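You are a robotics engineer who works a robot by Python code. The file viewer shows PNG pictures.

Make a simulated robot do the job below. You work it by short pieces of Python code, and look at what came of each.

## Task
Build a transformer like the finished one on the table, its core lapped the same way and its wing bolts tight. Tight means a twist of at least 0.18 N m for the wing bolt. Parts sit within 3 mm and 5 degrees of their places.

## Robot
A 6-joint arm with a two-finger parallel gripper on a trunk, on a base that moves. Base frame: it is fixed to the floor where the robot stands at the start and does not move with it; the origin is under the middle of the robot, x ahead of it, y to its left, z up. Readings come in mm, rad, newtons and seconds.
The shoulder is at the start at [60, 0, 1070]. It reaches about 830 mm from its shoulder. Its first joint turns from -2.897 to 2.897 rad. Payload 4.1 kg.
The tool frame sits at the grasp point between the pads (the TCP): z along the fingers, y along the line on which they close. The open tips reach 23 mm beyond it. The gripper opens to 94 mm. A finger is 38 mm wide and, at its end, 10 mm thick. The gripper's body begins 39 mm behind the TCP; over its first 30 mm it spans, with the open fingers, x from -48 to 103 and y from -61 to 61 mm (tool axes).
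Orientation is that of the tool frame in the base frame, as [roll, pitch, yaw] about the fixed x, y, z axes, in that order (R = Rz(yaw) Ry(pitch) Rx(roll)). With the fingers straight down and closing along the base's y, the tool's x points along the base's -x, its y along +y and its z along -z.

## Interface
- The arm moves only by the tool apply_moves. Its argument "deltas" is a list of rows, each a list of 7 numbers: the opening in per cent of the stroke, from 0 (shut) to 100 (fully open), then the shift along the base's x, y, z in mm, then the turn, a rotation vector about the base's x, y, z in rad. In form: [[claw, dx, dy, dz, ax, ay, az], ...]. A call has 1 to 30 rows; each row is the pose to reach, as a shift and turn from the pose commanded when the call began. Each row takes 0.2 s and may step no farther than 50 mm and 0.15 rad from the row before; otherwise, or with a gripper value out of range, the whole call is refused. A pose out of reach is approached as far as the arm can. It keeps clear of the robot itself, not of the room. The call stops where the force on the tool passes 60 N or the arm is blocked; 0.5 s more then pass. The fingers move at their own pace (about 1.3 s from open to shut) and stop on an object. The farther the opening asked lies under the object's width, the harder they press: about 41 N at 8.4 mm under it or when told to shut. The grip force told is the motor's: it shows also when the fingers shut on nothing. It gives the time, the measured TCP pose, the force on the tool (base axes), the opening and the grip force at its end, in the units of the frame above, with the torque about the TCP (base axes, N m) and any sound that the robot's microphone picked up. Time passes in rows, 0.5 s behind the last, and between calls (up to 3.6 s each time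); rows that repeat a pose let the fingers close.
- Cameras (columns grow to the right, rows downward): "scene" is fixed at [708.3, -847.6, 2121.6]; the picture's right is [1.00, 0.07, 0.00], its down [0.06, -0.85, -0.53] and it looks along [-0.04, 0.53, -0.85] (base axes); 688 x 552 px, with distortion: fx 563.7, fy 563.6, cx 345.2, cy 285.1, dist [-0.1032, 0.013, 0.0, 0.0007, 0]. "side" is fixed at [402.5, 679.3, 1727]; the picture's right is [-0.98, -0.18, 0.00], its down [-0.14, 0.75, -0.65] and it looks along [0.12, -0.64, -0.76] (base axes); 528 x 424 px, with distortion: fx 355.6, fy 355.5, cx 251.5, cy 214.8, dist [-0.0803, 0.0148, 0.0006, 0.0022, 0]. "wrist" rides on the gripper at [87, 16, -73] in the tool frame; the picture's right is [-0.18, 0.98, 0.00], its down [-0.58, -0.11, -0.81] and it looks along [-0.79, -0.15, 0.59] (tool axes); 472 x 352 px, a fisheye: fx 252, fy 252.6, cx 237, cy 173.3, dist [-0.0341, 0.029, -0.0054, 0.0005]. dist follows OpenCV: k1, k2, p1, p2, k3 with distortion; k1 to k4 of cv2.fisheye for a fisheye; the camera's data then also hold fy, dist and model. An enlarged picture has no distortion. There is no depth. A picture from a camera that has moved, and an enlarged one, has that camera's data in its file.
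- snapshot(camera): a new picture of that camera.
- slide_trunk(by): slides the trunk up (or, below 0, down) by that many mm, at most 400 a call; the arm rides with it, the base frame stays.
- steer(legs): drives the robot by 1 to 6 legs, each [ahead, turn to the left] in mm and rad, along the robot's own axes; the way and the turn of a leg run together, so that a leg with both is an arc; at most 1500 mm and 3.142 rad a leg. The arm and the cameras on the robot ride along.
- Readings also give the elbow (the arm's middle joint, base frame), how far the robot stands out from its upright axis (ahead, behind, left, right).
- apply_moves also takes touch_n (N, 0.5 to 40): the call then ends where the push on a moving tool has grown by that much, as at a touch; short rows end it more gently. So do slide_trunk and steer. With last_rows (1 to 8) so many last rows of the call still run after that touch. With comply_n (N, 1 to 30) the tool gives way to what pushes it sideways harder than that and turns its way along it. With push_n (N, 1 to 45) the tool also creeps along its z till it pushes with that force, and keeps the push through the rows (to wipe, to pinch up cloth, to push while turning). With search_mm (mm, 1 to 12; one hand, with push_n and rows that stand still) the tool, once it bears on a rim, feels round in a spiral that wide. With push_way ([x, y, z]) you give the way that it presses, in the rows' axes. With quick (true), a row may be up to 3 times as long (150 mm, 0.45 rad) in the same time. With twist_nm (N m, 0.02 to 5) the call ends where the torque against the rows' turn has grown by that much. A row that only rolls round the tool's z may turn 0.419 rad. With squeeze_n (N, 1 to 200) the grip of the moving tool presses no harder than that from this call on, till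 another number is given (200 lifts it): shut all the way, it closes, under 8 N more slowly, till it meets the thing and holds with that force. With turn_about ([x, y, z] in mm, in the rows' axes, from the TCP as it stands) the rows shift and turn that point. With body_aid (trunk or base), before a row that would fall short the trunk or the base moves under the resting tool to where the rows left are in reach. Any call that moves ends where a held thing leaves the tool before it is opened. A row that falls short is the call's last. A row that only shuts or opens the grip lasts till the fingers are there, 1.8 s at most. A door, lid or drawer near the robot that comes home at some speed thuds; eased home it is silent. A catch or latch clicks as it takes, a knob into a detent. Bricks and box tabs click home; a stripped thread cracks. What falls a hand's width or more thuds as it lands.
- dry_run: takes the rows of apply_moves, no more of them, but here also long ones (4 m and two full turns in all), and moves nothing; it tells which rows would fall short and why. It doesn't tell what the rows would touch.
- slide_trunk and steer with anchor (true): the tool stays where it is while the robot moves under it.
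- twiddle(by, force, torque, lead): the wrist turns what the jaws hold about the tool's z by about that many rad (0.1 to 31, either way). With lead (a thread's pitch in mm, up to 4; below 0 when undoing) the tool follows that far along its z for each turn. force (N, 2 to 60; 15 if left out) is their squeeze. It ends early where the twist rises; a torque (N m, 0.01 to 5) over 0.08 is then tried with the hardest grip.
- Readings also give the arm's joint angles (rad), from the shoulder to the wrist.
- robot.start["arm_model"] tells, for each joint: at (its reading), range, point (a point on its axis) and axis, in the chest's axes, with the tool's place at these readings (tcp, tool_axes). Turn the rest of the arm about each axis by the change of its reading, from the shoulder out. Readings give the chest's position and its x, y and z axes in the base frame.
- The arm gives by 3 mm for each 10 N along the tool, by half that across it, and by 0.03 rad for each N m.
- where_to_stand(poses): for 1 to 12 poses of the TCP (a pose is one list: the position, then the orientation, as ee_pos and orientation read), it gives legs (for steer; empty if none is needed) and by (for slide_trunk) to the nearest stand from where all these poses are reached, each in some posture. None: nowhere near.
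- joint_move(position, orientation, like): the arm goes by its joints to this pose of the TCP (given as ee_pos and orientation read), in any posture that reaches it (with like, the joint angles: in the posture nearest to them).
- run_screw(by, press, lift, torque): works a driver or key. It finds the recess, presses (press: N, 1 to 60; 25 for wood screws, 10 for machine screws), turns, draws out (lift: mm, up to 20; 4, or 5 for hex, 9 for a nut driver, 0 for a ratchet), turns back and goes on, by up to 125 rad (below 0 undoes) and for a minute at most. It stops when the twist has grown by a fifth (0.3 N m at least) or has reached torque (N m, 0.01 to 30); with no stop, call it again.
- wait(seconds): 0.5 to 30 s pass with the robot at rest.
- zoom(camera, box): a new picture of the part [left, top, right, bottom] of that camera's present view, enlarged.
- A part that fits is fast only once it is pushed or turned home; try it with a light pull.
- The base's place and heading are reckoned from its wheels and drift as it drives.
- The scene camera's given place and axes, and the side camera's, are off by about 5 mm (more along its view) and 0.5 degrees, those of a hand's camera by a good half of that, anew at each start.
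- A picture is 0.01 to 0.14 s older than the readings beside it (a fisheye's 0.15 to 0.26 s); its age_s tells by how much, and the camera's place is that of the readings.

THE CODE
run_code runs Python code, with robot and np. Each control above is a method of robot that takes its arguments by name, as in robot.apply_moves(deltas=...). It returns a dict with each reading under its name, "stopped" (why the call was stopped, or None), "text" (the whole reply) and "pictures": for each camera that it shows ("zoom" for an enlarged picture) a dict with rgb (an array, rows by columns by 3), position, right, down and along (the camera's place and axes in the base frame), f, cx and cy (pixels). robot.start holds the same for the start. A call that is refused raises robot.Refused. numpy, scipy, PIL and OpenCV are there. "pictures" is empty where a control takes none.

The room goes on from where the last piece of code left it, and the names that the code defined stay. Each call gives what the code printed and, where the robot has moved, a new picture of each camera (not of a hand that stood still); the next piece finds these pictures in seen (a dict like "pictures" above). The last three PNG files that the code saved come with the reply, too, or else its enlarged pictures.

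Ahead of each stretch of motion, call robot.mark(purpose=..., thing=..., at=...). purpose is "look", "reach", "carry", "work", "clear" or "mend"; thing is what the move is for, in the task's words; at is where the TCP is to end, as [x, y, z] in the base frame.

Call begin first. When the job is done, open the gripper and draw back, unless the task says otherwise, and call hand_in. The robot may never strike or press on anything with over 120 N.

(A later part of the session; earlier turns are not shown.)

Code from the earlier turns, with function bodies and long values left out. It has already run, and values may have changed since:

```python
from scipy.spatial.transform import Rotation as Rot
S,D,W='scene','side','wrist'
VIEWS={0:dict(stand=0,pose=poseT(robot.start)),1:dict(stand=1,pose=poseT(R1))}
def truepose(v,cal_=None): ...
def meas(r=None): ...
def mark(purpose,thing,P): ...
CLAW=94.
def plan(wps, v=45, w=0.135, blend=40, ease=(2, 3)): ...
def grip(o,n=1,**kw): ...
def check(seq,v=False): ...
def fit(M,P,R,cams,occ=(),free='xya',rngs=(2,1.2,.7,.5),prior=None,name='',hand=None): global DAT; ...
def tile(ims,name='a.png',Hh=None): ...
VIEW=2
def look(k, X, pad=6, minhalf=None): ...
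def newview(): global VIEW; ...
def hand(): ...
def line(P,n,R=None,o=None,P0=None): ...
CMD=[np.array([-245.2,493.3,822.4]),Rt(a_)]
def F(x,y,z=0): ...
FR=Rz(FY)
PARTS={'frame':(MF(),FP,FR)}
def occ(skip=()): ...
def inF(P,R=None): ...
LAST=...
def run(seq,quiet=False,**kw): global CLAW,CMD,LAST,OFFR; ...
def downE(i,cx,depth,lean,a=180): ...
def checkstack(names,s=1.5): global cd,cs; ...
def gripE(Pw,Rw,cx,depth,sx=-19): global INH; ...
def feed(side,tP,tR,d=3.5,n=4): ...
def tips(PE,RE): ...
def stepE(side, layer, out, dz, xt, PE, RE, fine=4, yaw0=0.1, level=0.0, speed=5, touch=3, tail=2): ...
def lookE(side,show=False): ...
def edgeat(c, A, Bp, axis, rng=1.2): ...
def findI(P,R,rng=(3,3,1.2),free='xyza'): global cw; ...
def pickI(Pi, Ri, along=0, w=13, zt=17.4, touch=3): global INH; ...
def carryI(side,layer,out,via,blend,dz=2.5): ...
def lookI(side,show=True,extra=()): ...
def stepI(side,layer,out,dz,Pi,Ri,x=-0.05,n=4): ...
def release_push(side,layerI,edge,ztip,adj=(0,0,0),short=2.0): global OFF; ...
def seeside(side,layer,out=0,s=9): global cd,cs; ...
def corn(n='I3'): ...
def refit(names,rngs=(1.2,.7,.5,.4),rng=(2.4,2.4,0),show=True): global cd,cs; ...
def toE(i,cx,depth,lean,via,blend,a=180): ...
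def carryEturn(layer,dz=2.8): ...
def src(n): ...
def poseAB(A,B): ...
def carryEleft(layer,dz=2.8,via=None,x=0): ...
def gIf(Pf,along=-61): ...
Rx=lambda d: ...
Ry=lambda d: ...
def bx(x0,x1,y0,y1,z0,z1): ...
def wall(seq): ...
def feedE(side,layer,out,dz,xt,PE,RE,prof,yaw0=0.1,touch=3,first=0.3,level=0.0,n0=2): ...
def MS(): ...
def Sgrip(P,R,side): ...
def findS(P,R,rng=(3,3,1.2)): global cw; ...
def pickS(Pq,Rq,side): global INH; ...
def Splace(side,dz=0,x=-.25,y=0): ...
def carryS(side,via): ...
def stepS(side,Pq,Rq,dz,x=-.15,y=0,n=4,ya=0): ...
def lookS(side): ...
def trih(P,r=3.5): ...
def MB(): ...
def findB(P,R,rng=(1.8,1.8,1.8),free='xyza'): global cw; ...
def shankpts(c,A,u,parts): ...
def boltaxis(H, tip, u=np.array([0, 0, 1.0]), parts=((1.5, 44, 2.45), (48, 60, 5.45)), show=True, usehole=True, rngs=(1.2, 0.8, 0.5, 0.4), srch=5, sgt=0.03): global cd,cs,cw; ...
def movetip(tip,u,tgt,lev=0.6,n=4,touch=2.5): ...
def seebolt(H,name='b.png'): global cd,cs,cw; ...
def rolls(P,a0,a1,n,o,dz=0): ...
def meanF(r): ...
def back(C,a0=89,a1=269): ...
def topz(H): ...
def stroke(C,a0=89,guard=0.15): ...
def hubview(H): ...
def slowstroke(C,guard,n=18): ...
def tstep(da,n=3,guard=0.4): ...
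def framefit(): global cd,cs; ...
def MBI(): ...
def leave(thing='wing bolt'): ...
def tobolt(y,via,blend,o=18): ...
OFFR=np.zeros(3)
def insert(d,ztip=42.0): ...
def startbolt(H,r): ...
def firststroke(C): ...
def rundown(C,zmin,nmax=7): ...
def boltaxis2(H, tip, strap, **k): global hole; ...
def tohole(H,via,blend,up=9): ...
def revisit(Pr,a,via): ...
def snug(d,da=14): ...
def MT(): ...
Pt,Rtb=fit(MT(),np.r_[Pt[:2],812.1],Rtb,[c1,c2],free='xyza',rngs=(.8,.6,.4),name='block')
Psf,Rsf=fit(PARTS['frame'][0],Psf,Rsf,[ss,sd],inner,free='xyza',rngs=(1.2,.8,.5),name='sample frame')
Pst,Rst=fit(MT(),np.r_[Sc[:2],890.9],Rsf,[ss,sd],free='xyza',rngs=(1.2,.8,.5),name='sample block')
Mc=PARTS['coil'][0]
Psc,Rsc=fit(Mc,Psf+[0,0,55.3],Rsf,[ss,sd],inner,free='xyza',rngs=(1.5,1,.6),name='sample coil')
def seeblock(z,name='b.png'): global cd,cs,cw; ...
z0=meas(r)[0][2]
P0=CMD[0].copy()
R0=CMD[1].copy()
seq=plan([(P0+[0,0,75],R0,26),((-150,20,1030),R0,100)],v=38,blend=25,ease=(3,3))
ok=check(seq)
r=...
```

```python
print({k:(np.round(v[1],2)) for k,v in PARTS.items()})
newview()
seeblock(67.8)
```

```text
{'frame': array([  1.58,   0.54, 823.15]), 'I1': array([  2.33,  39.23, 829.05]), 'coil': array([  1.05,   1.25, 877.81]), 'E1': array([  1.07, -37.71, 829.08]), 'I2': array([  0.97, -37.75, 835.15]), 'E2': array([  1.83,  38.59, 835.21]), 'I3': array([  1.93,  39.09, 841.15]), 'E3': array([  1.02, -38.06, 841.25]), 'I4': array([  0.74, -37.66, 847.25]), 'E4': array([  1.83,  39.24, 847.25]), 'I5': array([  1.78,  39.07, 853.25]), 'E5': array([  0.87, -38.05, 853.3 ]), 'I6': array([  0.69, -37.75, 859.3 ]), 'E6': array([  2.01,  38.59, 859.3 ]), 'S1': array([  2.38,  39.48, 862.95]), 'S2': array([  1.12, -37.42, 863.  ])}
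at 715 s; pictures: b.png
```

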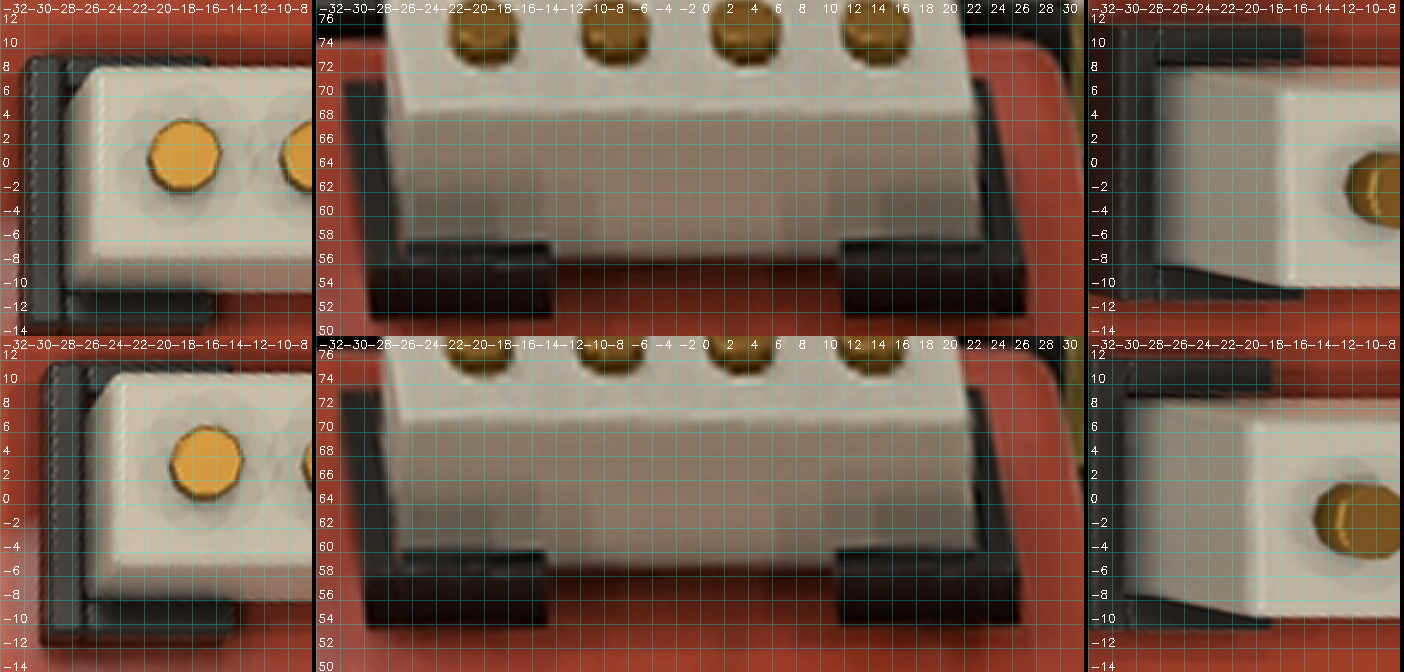

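```python
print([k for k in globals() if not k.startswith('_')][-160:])
z1=robot.zoom(camera='wrist',box=[410,15,472,80])
z2=robot.zoom(camera='side',box=[178,110,210,132])
z3=robot.zoom(camera='side',box=[205,148,237,176])
tile([z['pictures']['zoom']['rgb'] for z in (z1,z2,z3)],'a.png')
```

```text
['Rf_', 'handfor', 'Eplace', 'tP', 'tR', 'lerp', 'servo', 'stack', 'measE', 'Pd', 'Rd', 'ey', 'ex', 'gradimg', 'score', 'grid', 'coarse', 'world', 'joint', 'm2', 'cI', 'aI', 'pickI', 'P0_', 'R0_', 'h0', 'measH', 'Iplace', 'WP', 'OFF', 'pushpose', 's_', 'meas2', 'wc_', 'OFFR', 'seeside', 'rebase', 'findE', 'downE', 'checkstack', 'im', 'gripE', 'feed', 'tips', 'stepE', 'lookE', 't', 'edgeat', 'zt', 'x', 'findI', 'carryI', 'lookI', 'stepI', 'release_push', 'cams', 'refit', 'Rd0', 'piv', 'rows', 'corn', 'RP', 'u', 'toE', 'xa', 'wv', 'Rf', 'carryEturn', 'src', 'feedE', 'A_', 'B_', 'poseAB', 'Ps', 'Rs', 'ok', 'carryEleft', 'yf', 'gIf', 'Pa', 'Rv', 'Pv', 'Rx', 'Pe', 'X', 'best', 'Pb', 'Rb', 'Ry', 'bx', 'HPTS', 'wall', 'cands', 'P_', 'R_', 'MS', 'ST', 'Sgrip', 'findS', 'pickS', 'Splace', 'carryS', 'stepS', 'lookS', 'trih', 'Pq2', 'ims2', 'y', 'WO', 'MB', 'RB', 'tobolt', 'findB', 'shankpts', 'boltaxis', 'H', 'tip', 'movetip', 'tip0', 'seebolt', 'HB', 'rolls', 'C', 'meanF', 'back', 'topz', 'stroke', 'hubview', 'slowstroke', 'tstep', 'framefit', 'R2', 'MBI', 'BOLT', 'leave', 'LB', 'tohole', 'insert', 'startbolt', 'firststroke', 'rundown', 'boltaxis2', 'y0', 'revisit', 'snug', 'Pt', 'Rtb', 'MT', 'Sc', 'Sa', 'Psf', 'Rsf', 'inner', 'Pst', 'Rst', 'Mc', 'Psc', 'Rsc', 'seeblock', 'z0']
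at 715 s; pictures: a.png
```

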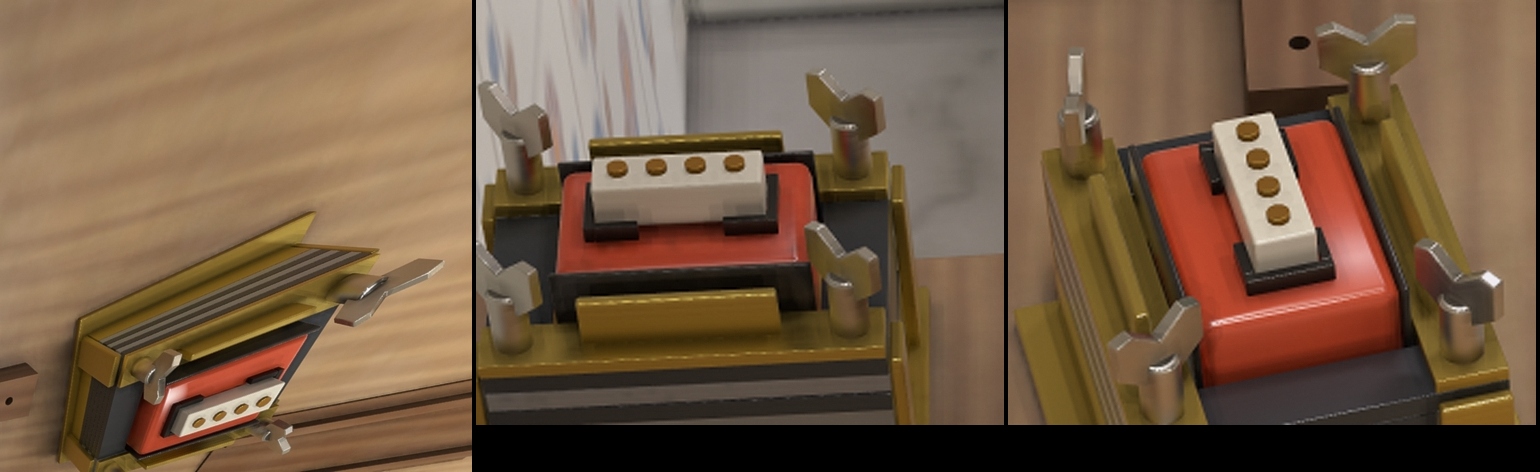

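```python
print(Mc['b']); print(Pt,Rtb,Pst,Psc,Psf, z0)
print(inF(Pt), (Pst-Psc)@Rsc, (Pst-Psf)@Rsf,(Psc-Psf)@Rsf)
X=np.array([F(x,y,z_) for x in (-36,36) for y in (-28,28) for z_ in (45,72)])
cs,cd,cw=look(S,X,pad=1,minhalf=20),look(D,X,pad=1,minhalf=16),look(W,X)
Pc_,Rc_=fit(Mc,PARTS['coil'][1],PARTS['coil'][2],[cs,cd],occ(['coil']),free='xyza',rngs=(1,.7,.5,.4),name='coil'); print(inF(Pc_,Rc_))
for zz in (67.5,69,70.5):
    Pb_,Rb_=fit(MT(),F(-.5,.7,zz),FR,[cs,cd],occ([]),free='xyza',rngs=(1.5,1,.7,.5,.4),name='block'); print(inF(Pb_,Rb_), (Pb_-Pc_)@Rc_)
```

```text
[array([[-36.85, -27.85, -71.8 ],
       [-19.7 ,  27.85,   0.  ]]), array([[ 19.7 , -27.85, -71.8 ],
       [ 36.85,  27.85,   0.  ]]), array([[-36.85, -27.85, -16.8 ],
       [ 36.85,  27.85,   0.  ]]), array([[-36.85, -27.85, -71.8 ],
       [ 36.85,  27.85, -55.  ]])]
[-213.3   -21.94  812.24] [[ 0.99 -0.11  0.  ]
 [ 0.11  0.99  0.  ]
 [ 0.    0.    1.  ]] [-114.06  269.02  890.97] [-113.98  269.54  878.22] [-114.19  269.29  823.16] 905.7000000000003
[-214.53  -25.58  -10.91] [-0.49  0.18 12.75] [-0.29 -0.08 67.81] [ 0.2  -0.26 55.05]
coil P [  0.79   0.86 878.03] rpy [ 0.    0.   -1.06] n [143, 119] med 0.58
(array([-0.79,  0.31, 54.88]), array([ 0.  ,  0.  , -0.23]))
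block P [  0.79   1.01 891.73] rpy [ 0.  0. -1.] n [166, 168] med 0.86
(array([-0.79,  0.46, 68.58]), array([ 0.  ,  0.  , -0.17])) [-0.    0.15 13.7 ]
block P [  0.79   1.01 891.73] rpy [ 0.  0. -1.] n [166, 168] med 0.86
(array([-0.79,  0.46, 68.58]), array([ 0.  ,  0.  , -0.17])) [-0.    0.15 13.7 ]
block P [  0.79   1.01 891.73] rpy [ 0.    0.   -1.01] n [165, 167] med 0.87
(array([-0.79,  0.46, 68.58]), array([ 0.  ,  0.  , -0.18])) [-0.    0.16 13.69]
at 715 s; pictures: 1373_zoom.png, 1374_zoom.png, 1376_zoom.png
```

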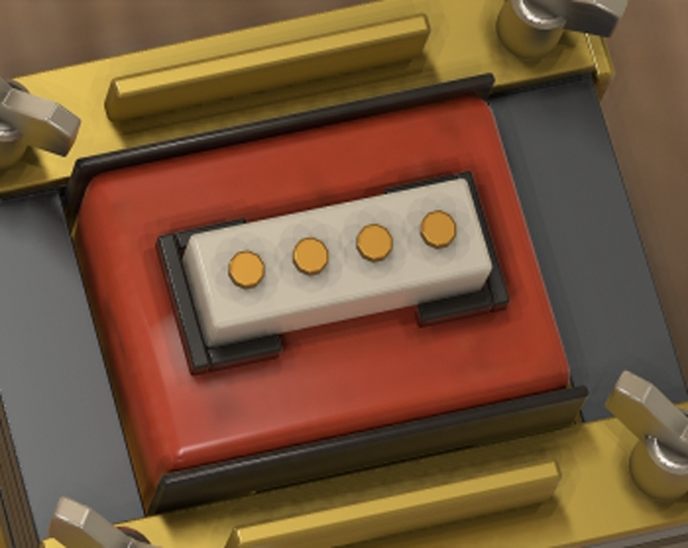

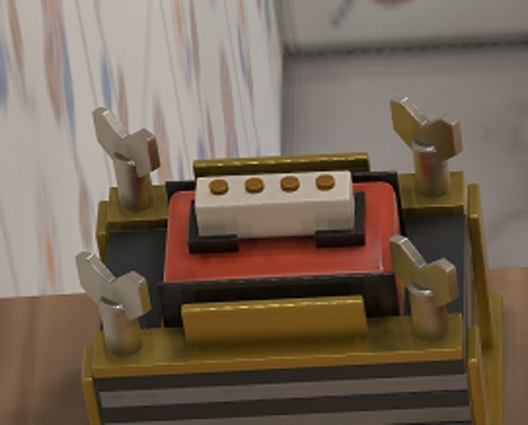

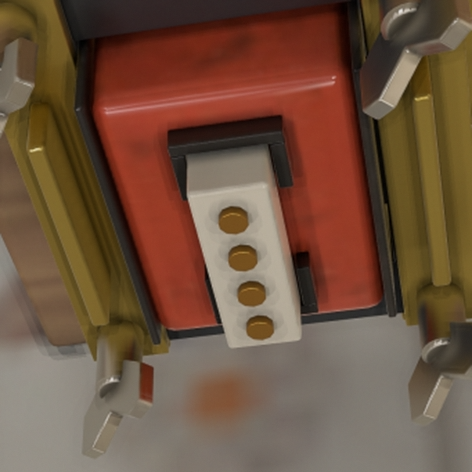

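```python
for k in sorted(VIEWS)[-7:]:
    v=VIEWS[k]; r=v['r']; P,R=truepose(k)
    print(k,'t',r['time_s'],'cmd',v['cmd'][0],'meas',meas(r)[0],'true',P,np.round(Rot.from_matrix(R).as_euler('xyz',degrees=True),2),'w',r['width'],r['grasp_force'],'F',r['contact_force'],r['stopped'],r.get('heard'))
print(Rot.from_matrix(CMD[1]).as_euler('xyz',degrees=True), OFFR, CLAW)
```

```text
130 t 695.7 cmd [-49.33 -37.17 905.26] meas [-49.4  -36.38 906.5 ] true [-48.89 -36.46 907.17] [-179.73    0.06  139.9 ] w 2.6 40.9 F [-1.0, -1.9, 1.1] None None
131 t 699.6 cmd [-213.3   -22.54  842.74] meas [-212.65  -21.02  844.1 ] true [-212.6   -20.75  844.22] [ 179.91   -0.02 -173.38] w 29.6 0.0 F [-0.3, 0.4, -0.8] None None
132 t 704.0 cmd [  0.34   0.65 912.95] meas [  1.52   2.13 915.1 ] true [  3.22   1.25 914.75] [-179.95    0.1   179.08] w 15.0 20.2 F [0.5, -0.8, 0.6] None None
133 t 706.2 cmd [ -0.42   0.31 908.65] meas [  0.16   0.65 910.8 ] true [  1.03   0.91 910.09] [179.97   0.14 179.04] w 15.0 20.6 F [0.4, 0.3, 1.2] stopped in row 9: the force on the tool changed by as much as was asked; the commanded pose now lies on the row's line, as far along as the tool got None
134 t 708.6 cmd [  0.04   0.65 903.55] meas [  1.54   1.5  905.7 ] true [  2.05   1.63 906.49] [-180.      0.04  179.04] w 15.0 20.6 F [1.4, -0.8, -1.1] stopped in row 9: the force on the tool changed by as much as was asked; the commanded pose now lies on the row's line, as far along as the tool got snap
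135 t 711.6 cmd [  0.04   0.65 902.37] meas [  1.47   1.63 905.8 ] true [  1.97   1.76 906.58] [-179.89    0.05  179.05] w 15.0 20.3 F [4.3, -3.4, -2.5] stopped in row 7: the force on the tool changed by as much as was asked; the commanded pose now lies on the row's line, as far along as the tool got None
136 t 715.1 cmd [-150.   20. 1030.] meas [-149.55   21.92 1034.9 ] true [-149.54   21.93 1034.29] [179.79   0.18 179.1 ] w 94.1 0.1 F [-0.1, -0.5, -0.1] None pop
[180.     0.   178.97] [0.45 1.92 4.9 ] 100
at 715 s; pictures: none, as the robot has not moved
```

```python
R0=CMD[1].copy()
seq=plan([((0,0.2,975),R0,28),((0,0.2,914),R0,28)],v=40,blend=30,ease=(2,4))
ok=check(seq); print(ok, wall(seq))
for P,R,o in seq: print(np.round(P,1),round(o))
if ok:
    mark('mend','terminal block',(1.2,1.3,907))
    r=run(seq)
    newview(); print(truepose(VIEW)[0])
    X=np.array([F(x,y,z_) for x in (-36,36) for y in (-28,28) for z_ in (50,85)])
    cs,cd,cw=look(S,X,pad=1,minhalf=20),look(D,X,pad=1,minhalf=16),look(W,X)
    tile([cs['rgb'],cd['rgb'],cw['rgb']],'a.png')
```

```text
rows 9 wrist dist 459..556 ik err 0.0 margins [1.89 1.13 0.76 2.86 1.04 2.05] max dq [0.05 0.1  0.13 0.01 0.04 0.05] end [ 0.79  0.93  0.    1.33  0.    0.88 -0.76]
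True 48.351228756332915
[-138.9   18.5 1025.9] 95
[-116.6   15.6 1017.8] 84
[ -83.3   11.2 1005.5] 68
[-49.9   6.8 993.3] 52
[-17.1   2.5 979.8] 36
[ -1.3   0.4 956.9] 29
[  0.    0.2 935.5] 28
[  0.    0.2 921.2] 28
[  0.    0.2 914. ] 28
t 717.4 P [  0.4    1.52 918.1 ] err [0.4  1.32 4.1 ] mrad [-1.  3.  1.] F [-0.34  0.62  0.6 ] M [-0.   -0.01 -0.01] w 27.9 0.0 q [ 0.78  0.92  1.33 -0.    0.89 -0.76] trunk 1119.0
[  0.76   2.1  919.04]
at 717 s; pictures: scene, wrist, side, a.png
```

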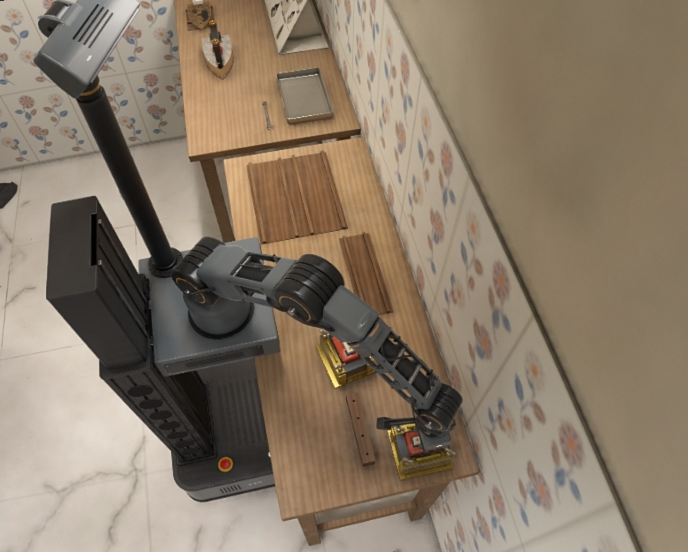

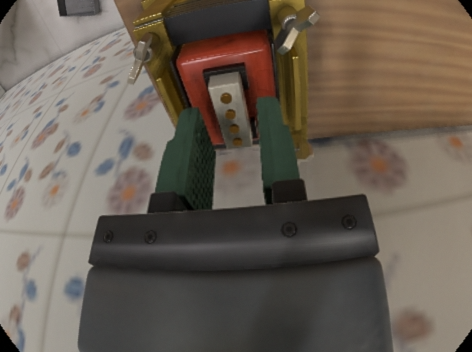

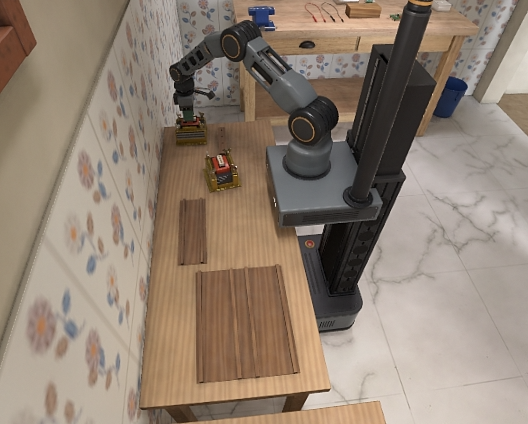

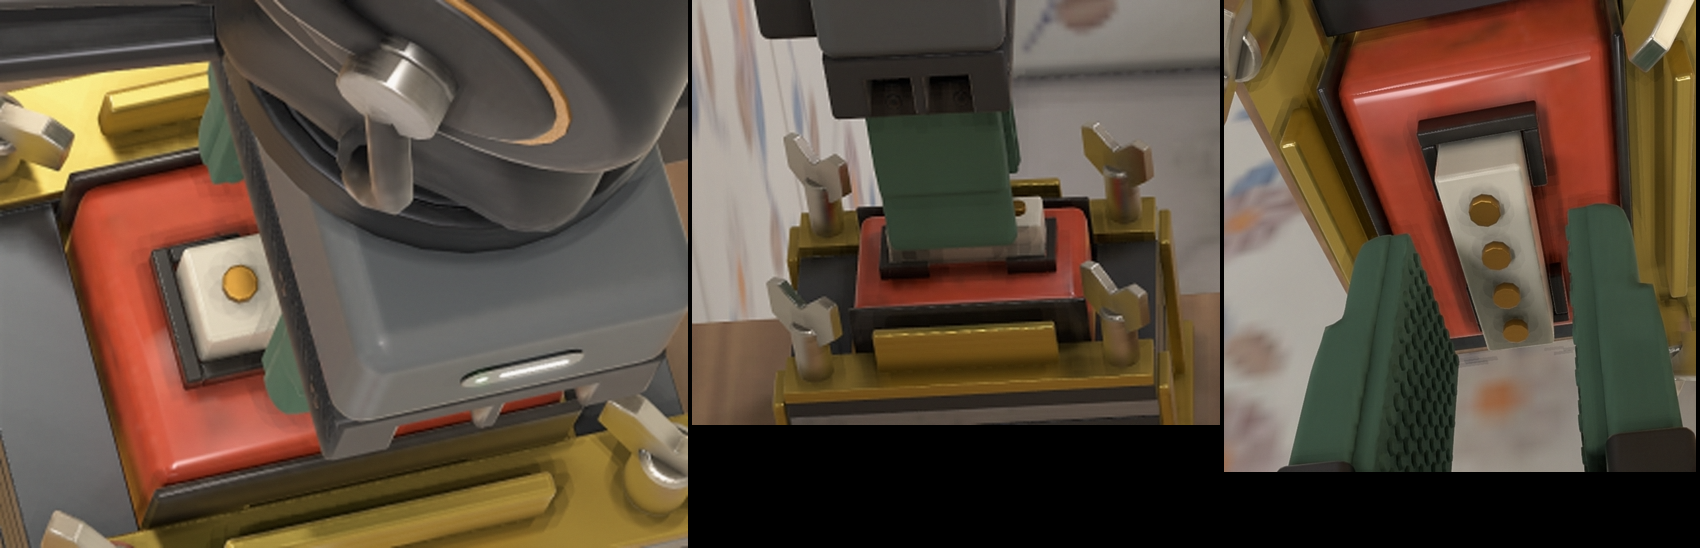

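```python
r=run(line((0.2,0.1,904.3),4),touch_n=5)
if not r['stopped']:
    r=grip(10,squeeze_n=20)
newview(); print(truepose(VIEW)[0])
cs,cd,cw=look(S,X,pad=1,minhalf=20),look(D,X,pad=1,minhalf=16),look(W,X)
tile([cs['rgb'],cd['rgb'],cw['rgb']],'a.png')
```

```text
t 718.6 P [  0.68  -0.44 908.1 ] err [ 0.48 -0.54  3.8 ] mrad [-1.  3.  2.] F [0.44 0.08 0.7 ] M [ 0.   -0.02 -0.03] w 27.9 0.2 q [ 0.79  0.94  1.32 -0.    0.88 -0.76] trunk 1119.0
t 719.8 P [  0.76  -0.15 907.8 ] err [ 0.56 -0.25  3.5 ] mrad [-1.  3.  1.] F [ 0.34 -1.35  1.5 ] M [0.   0.   0.02] w 15.2 18.5 q [ 0.79  0.94  1.32 -0.    0.88 -0.76] trunk 1119.0
   >> mean force: [0.21, -0.01, 0.03]
[  1.1    1.28 908.96]
at 720 s; pictures: scene, wrist, side, a.png
```

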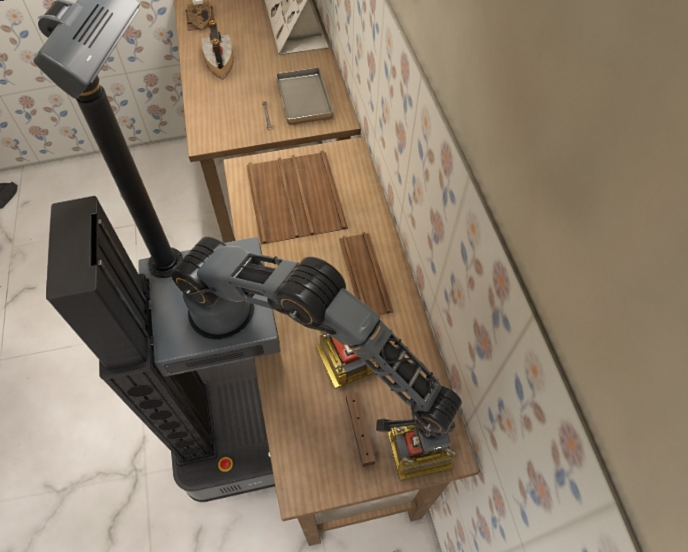

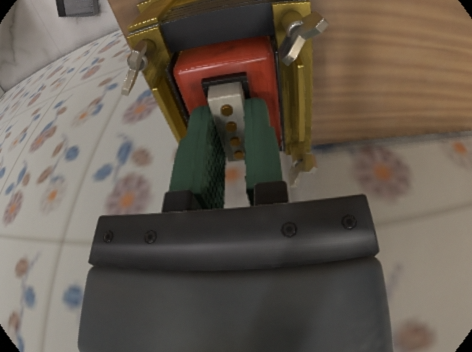

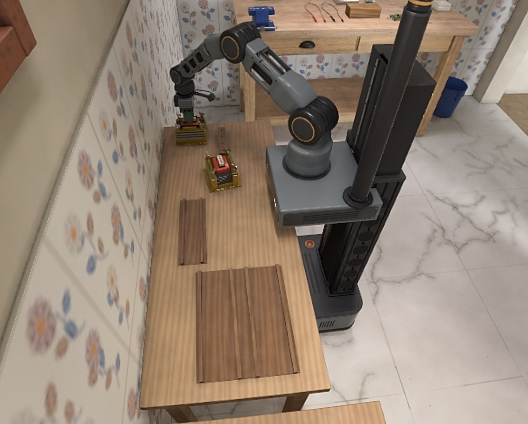

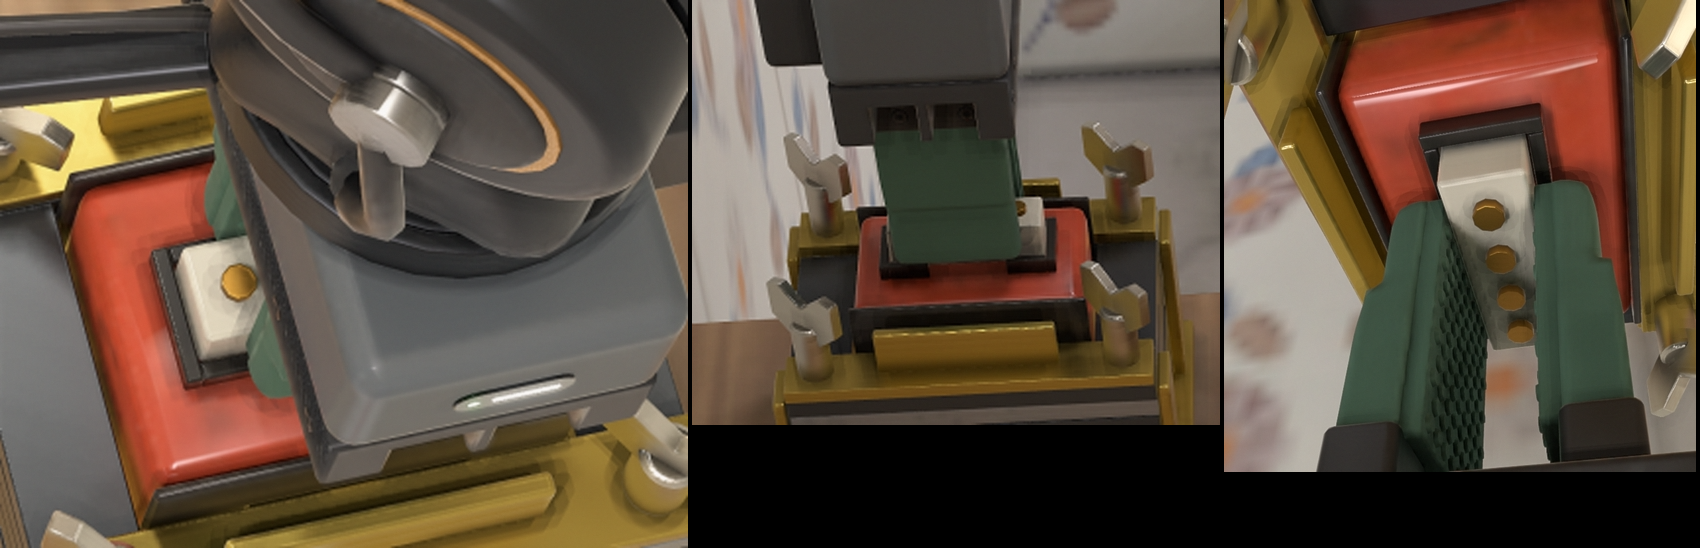

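```python
mark('mend','terminal block',(1.0,0.5,906.4))
r=run(line(CMD[0]+[0,0.3,-6],12),touch_n=12)
newview(); print(truepose(VIEW)[0])
seeblock(67.5)
```

```text
t 722.4 P [  1.71   0.62 907.8 ] err [1.51 0.22 9.5 ] mrad [-3.  3.  1.] F [-0.33  1.03 10.5 ] M [0.12 0.08 0.  ] w 15.2 18.3 q [ 0.78  0.95  1.32 -0.    0.87 -0.76] trunk 1118.9
   >> heard: snap
[  1.91   1.09 908.5 ]
at 722 s; pictures: scene, wrist, side, b.png
```

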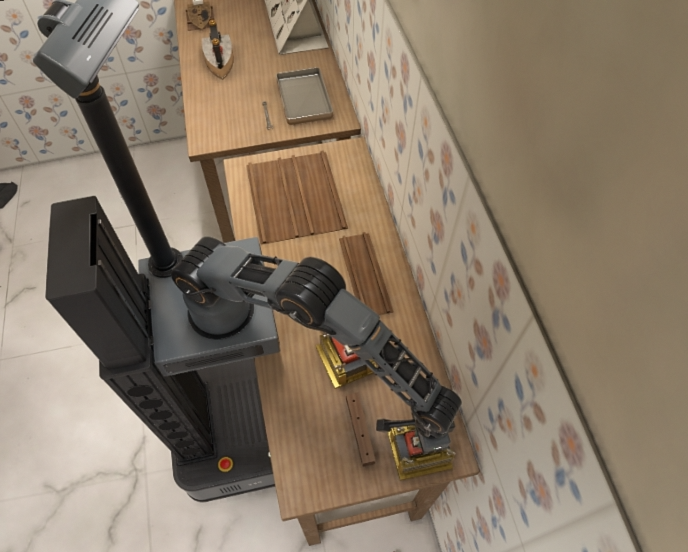

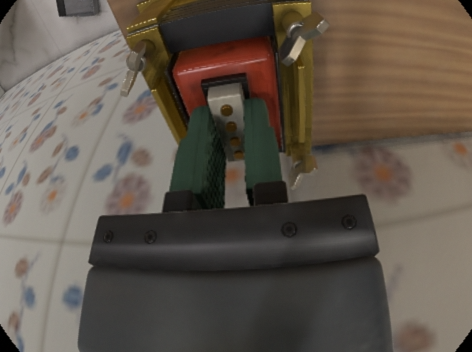

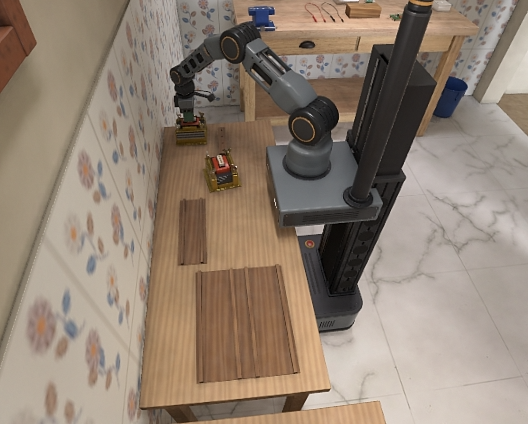

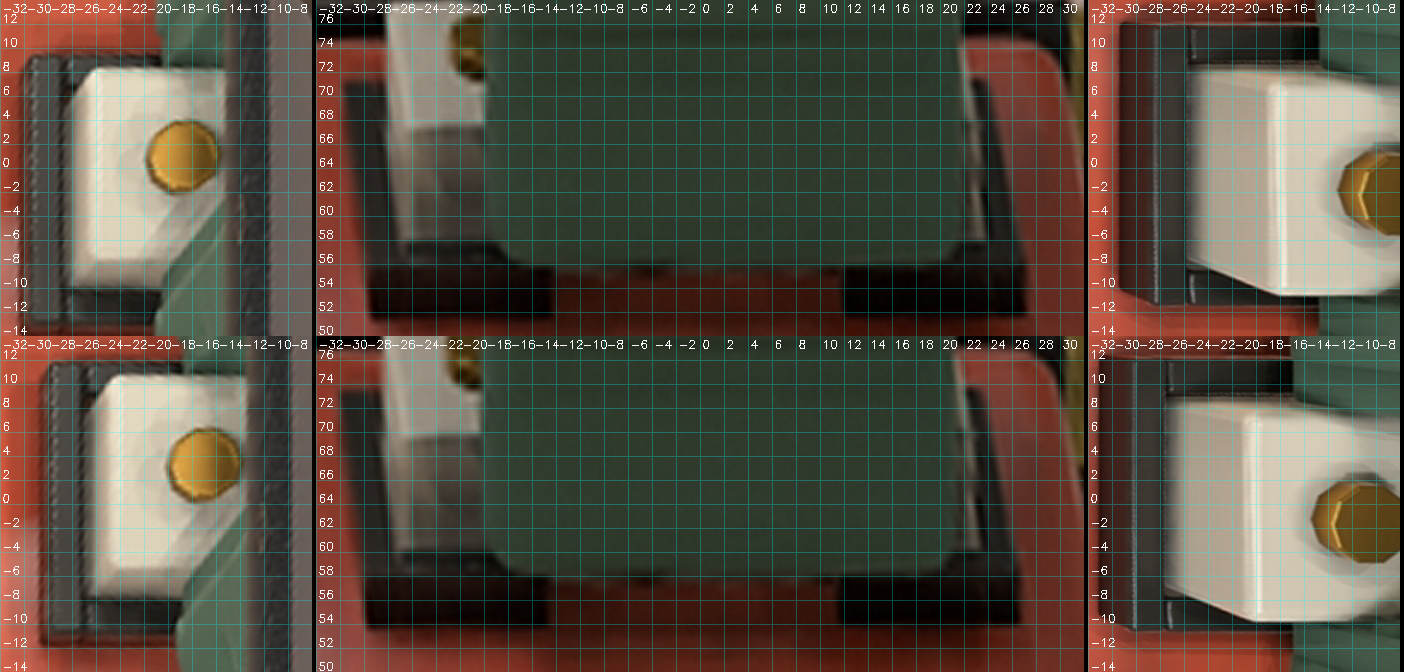

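```python
mark('work','terminal block',(1.0,0.5,907.5))
r=run(line(CMD[0]+[0,0,4.2],3))
r=run(line(CMD[0]+[0,0,3.6],9),touch_n=3)
newview(); print(truepose(VIEW)[0])
seeblock(67.5)
```

```text
t 723.2 P [  1.68   0.53 907.8 ] err [1.48 0.13 5.3 ] mrad [-1.  3.  2.] F [-0.51  0.77  1.5 ] M [-0.02  0.01 -0.02] w 15.2 18.6 q [ 0.79  0.95  1.32 -0.    0.88 -0.76] trunk 1118.8
t 725.3 P [  1.78   0.5  907.8 ] err [1.58 0.1  1.7 ] mrad [-1.  3.  1.] F [-0.99  0.18 -2.5 ] M [-0.06 -0.04  0.  ] w 15.2 18.8 q [ 0.79  0.94  1.32 -0.    0.88 -0.76] trunk 1120.0
[  1.98   0.99 908.48]
at 725 s; pictures: scene, wrist, side, b.png
```

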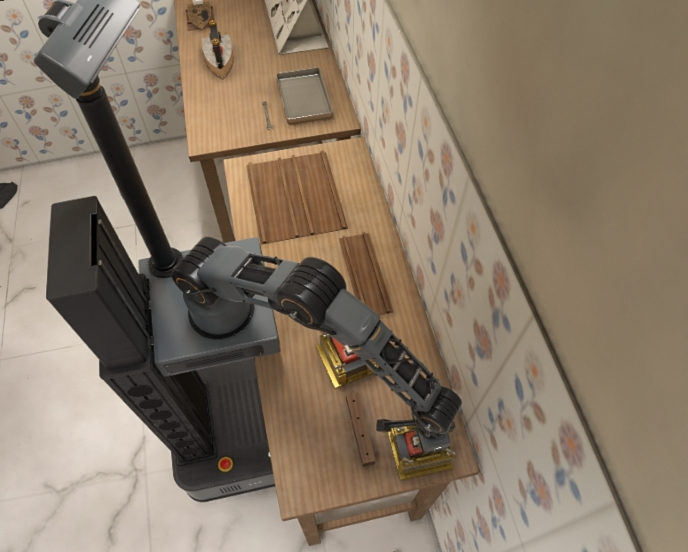

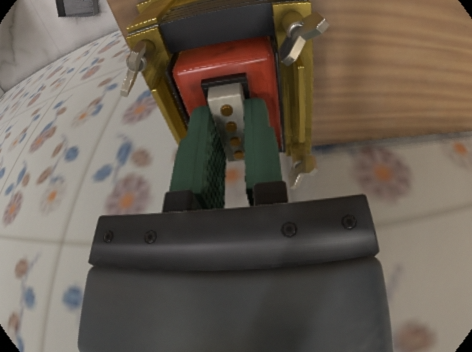

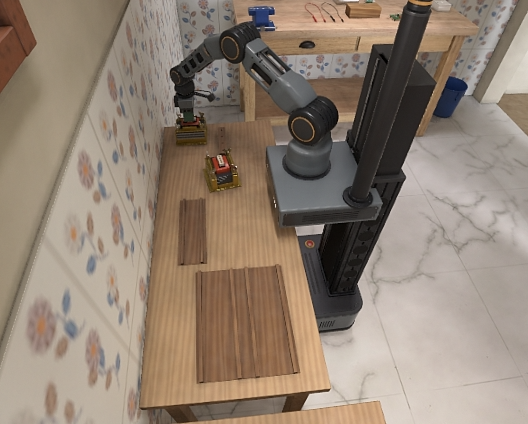

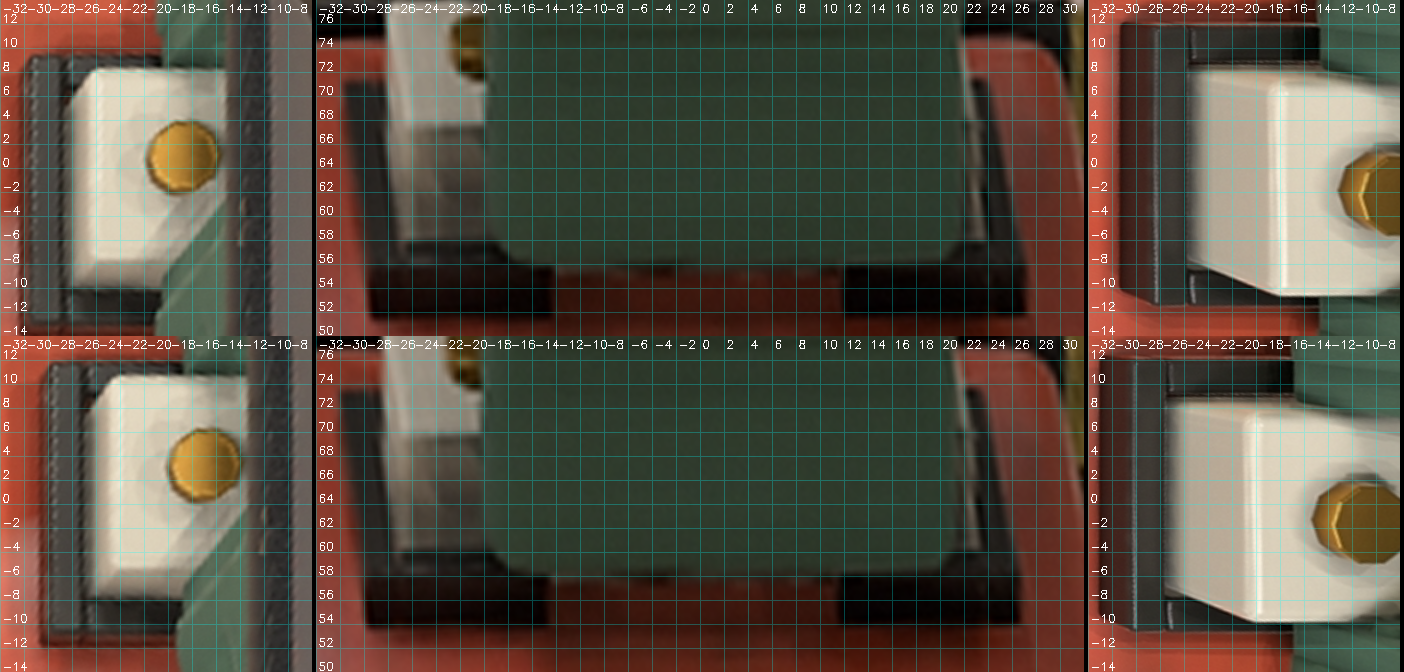

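```python
mark('clear','terminal block',(-150,20,1030))
r=grip(28)
print(CLAW, r['width'])
if not r['stopped'] and r['width']>25:
    P0=CMD[0].copy(); R0=CMD[1].copy()
    seq=plan([(P0+[0,0,72],R0,28),((-150,20,1030),R0,94)],v=38,blend=25,ease=(3,3))
    assert min(o for _,_,o in seq)>=27.9
    if check(seq) and wall(seq)<125:
        r=run(seq)
newview()
X=np.array([F(x,y,z_) for x in (-36,36) for y in (-28,28) for z_ in (45,72)])
cs,cd=look(S,X,pad=1,minhalf=20),look(D,X,pad=1,minhalf=16)
Pc_,Rc_=fit(Mc,PARTS['coil'][1],PARTS['coil'][2],[cs,cd],occ(['coil']),free='xyza',rngs=(1,.7,.5,.4),name='coil'); print(inF(Pc_,Rc_))
Pb_,Rb_=fit(MT(),F(-.5,.7,68),FR,[cs,cd],occ([]),free='xyza',rngs=(1.5,1,.7,.5,.4),name='block'); print(inF(Pb_,Rb_), (Pb_-Pc_)@Rc_)
seeblock(67.5)
```

```text
t 726.4 P [  1.6    1.69 911.2 ] err [1.4  1.29 5.1 ] mrad [-1.  3.  2.] F [-0.5 -1.  -0.1] M [0.02 0.03 0.03] w 28.0 0.1 q [ 0.79  0.94  1.33 -0.    0.88 -0.76] trunk 1120.1
   >> mean force: [-0.19, -0.11, -0.8]
   >> heard: pop
28 28.0
rows 9 wrist dist 452..556 ik err 0.0 margins [1.87 1.13 0.73 2.86 1.04 2.04] max dq [0.05 0.1  0.13 0.   0.05 0.05] end [ 1.    0.42  0.    1.84  0.    0.89 -0.97]
t 728.7 P [-148.71   23.04 1034.  ] err [1.29 3.04 4.  ] mrad [-3.  1.  2.] F [-0.63 -0.03 -0.5 ] M [-0.04  0.01  0.02] w 94.0 0.1 q [ 0.99  0.4   1.84  0.    0.9  -0.96] trunk 1120.1
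coil P [  0.8    0.83 878.06] rpy [ 0.    0.   -1.03] n [140, 116] med 0.61
(array([-0.78,  0.28, 54.9 ]), array([ 0. ,  0. , -0.2]))
block P [  0.96   0.94 891.73] rpy [ 0.    0.   -0.83] n [162, 166] med 0.91
(array([-0.62,  0.39, 68.58]), array([ 0.,  0., -0.])) [ 0.16  0.11 13.68]
at 729 s; pictures: scene, wrist, side, b.png
```

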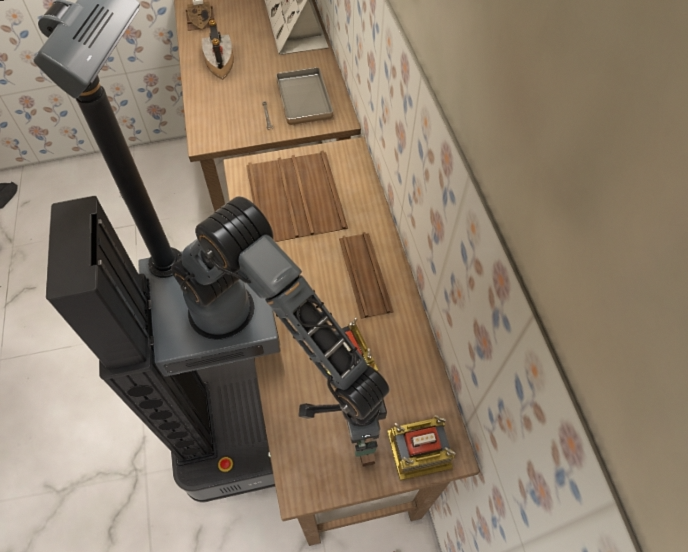

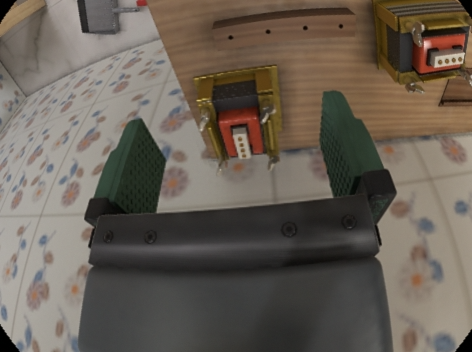

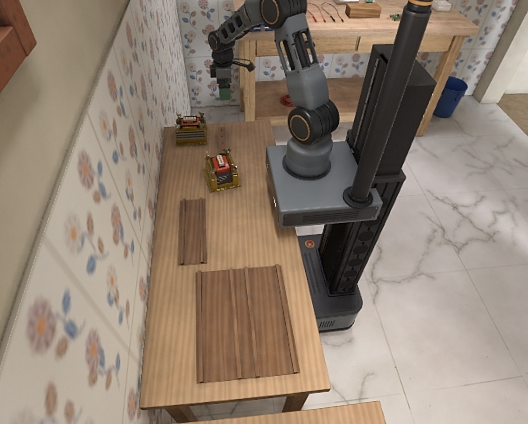

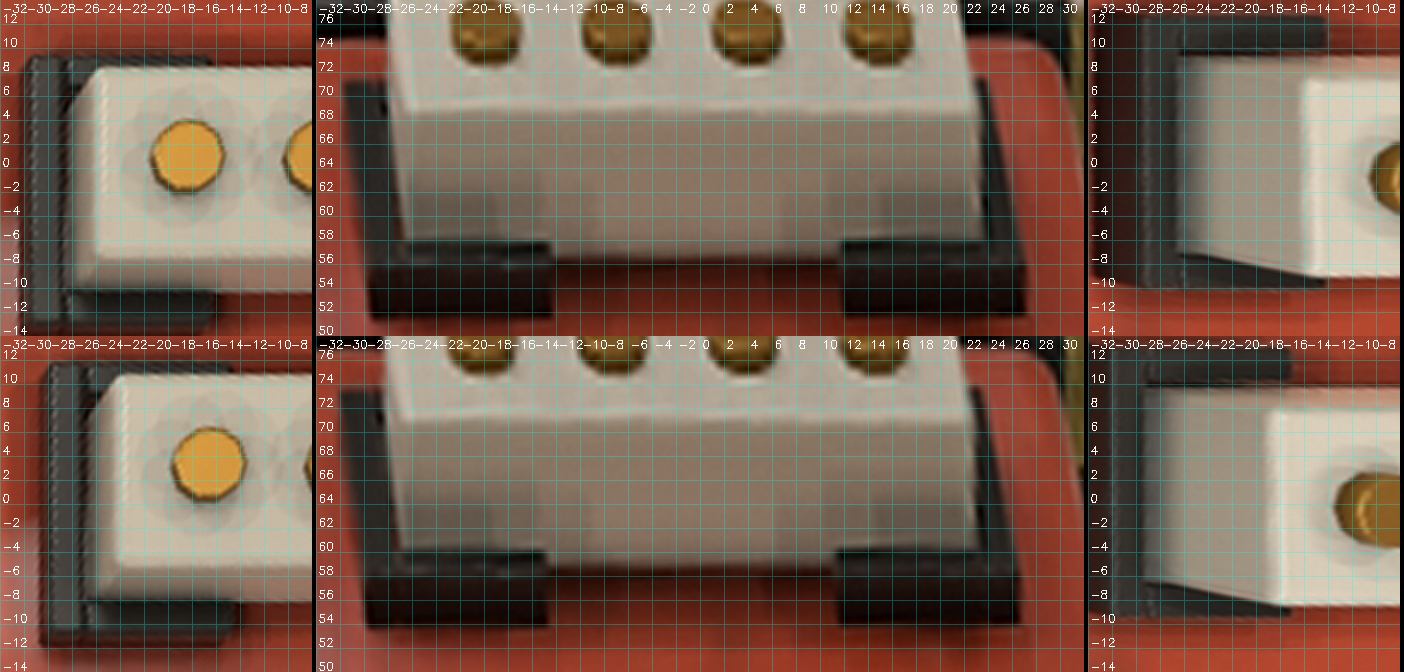

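```python
R0=CMD[1].copy()
seq=plan([((0,0.1,975),R0,28),((0.1,0.1,914),R0,28)],v=40,blend=30,ease=(2,4))
seq+=line((0.1,0.1,903.4),3,R=R0,o=28,P0=seq[-1][0])
if check(seq):
    mark('mend','terminal block',(1.0,1.0,907))
    r=run(seq)
    P,R=meas(r)
    if not r['stopped'] and abs(P[1]-0.6)<1.6 and 905.5<P[2]<909:
        r=grip(10,squeeze_n=20)
    newview(); print(truepose(VIEW)[0])
    seeblock(68.6)
```

```text
rows 12 wrist dist 459..557 ik err 0.0 margins [1.89 1.11 0.76 2.86 1.04 2.05] max dq [0.05 0.1  0.13 0.   0.04 0.05] end [ 0.79  0.95  0.    1.32  0.    0.87 -0.76]
t 731.5 P [  0.28   1.45 907.9 ] err [0.18 1.35 4.5 ] mrad [-3.  3.  2.] F [-0.56 -0.15 -0.3 ] M [0.03 0.03 0.03] w 33.8 0.1 q [ 0.78  0.94  1.33 -0.    0.87 -0.76] trunk 1120.1
t 732.6 P [  0.24   0.94 907.6 ] err [0.14 0.84 4.2 ] mrad [-3.  3.  2.] F [-0.08 -0.29 -0.1 ] M [-0.01  0.03 -0.01] w 15.0 18.4 q [ 0.79  0.94  1.33 -0.    0.87 -0.76] trunk 1120.1
   >> mean force: [-0.13, 0.22, 0.16]
[  1.15   1.24 907.91]
at 733 s; pictures: scene, wrist, side, b.png
```

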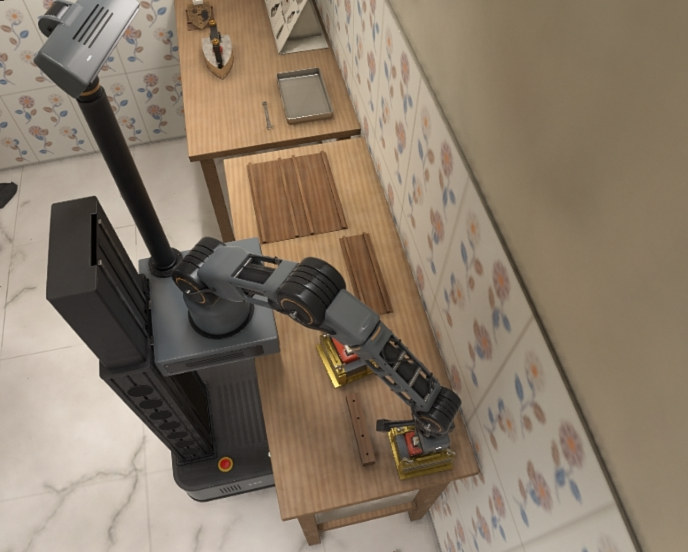

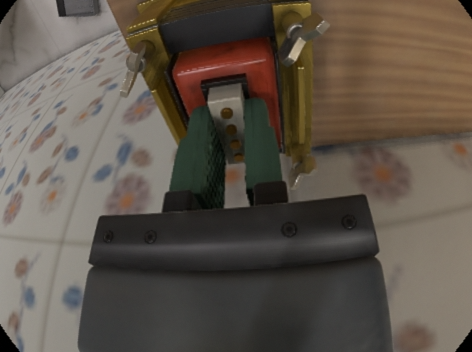

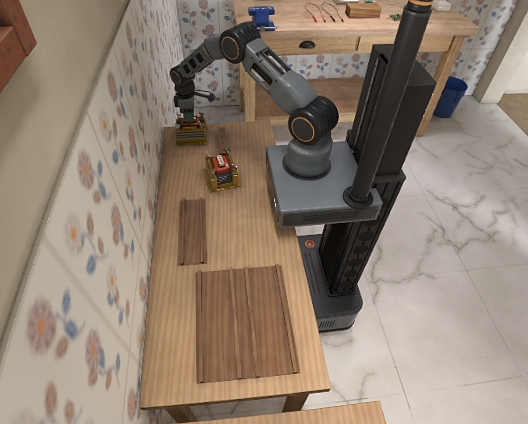

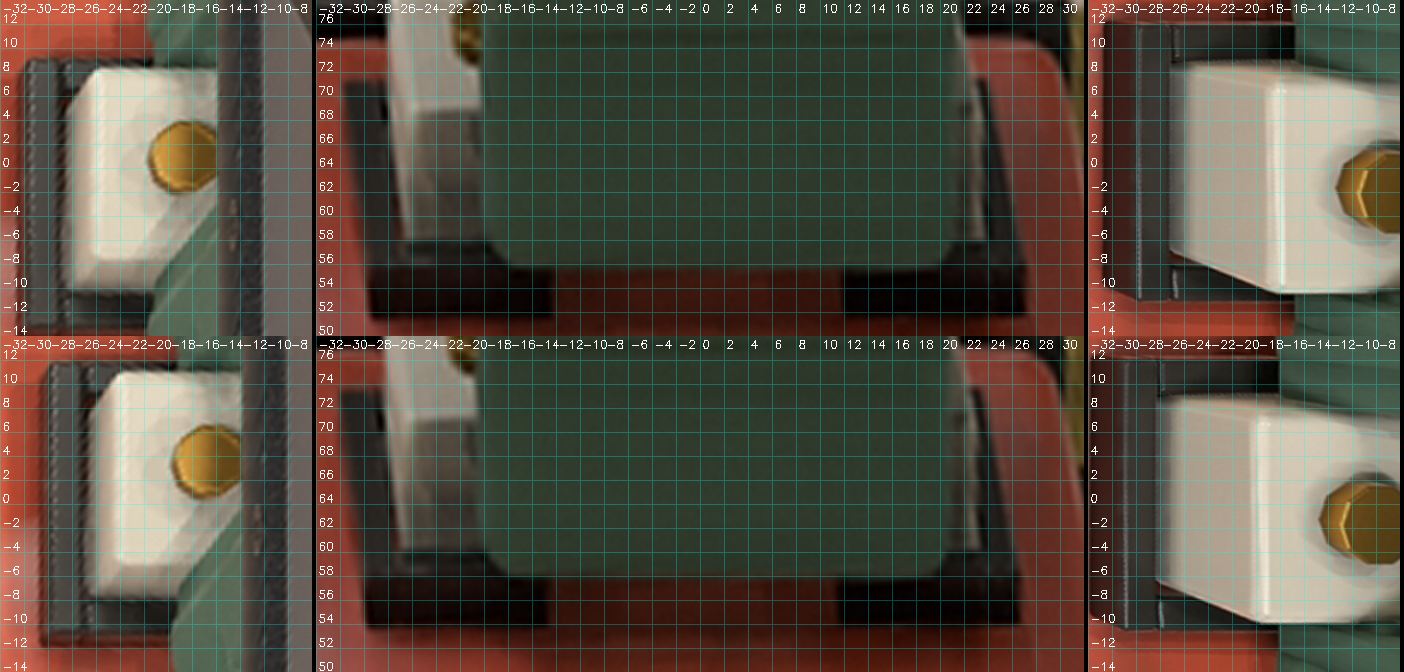

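```python
P0=CMD[0].copy(); Pref=truepose(VIEW)[0].copy(); Mref=meas(LAST)[0].copy()
mark('mend','terminal block',(1.0,1.0,911))
seq=line(P0+[0,0,14],3); seq+=line(P0+[0,0,3.5],3,P0=seq[-1][0])
r=run(seq)
newview(); print(truepose(VIEW)[0]-Pref, meas(r)[0]-Mref)
seeblock(68.6+truepose(VIEW)[0][2]-Pref[2])
```

```text
t 734.2 P [  1.05   1.23 910.8 ] err [0.95 1.13 3.9 ] mrad [-3.  3.  2.] F [0.1 0.7 0.5] M [ 0.05 -0.   -0.01] w 15.0 18.0 q [ 0.79  0.94  1.32 -0.    0.88 -0.76] trunk 1120.1
[ 0.45 -0.35  3.69] [0.81 0.29 3.2 ]
at 734 s; pictures: scene, wrist, side, b.png
```

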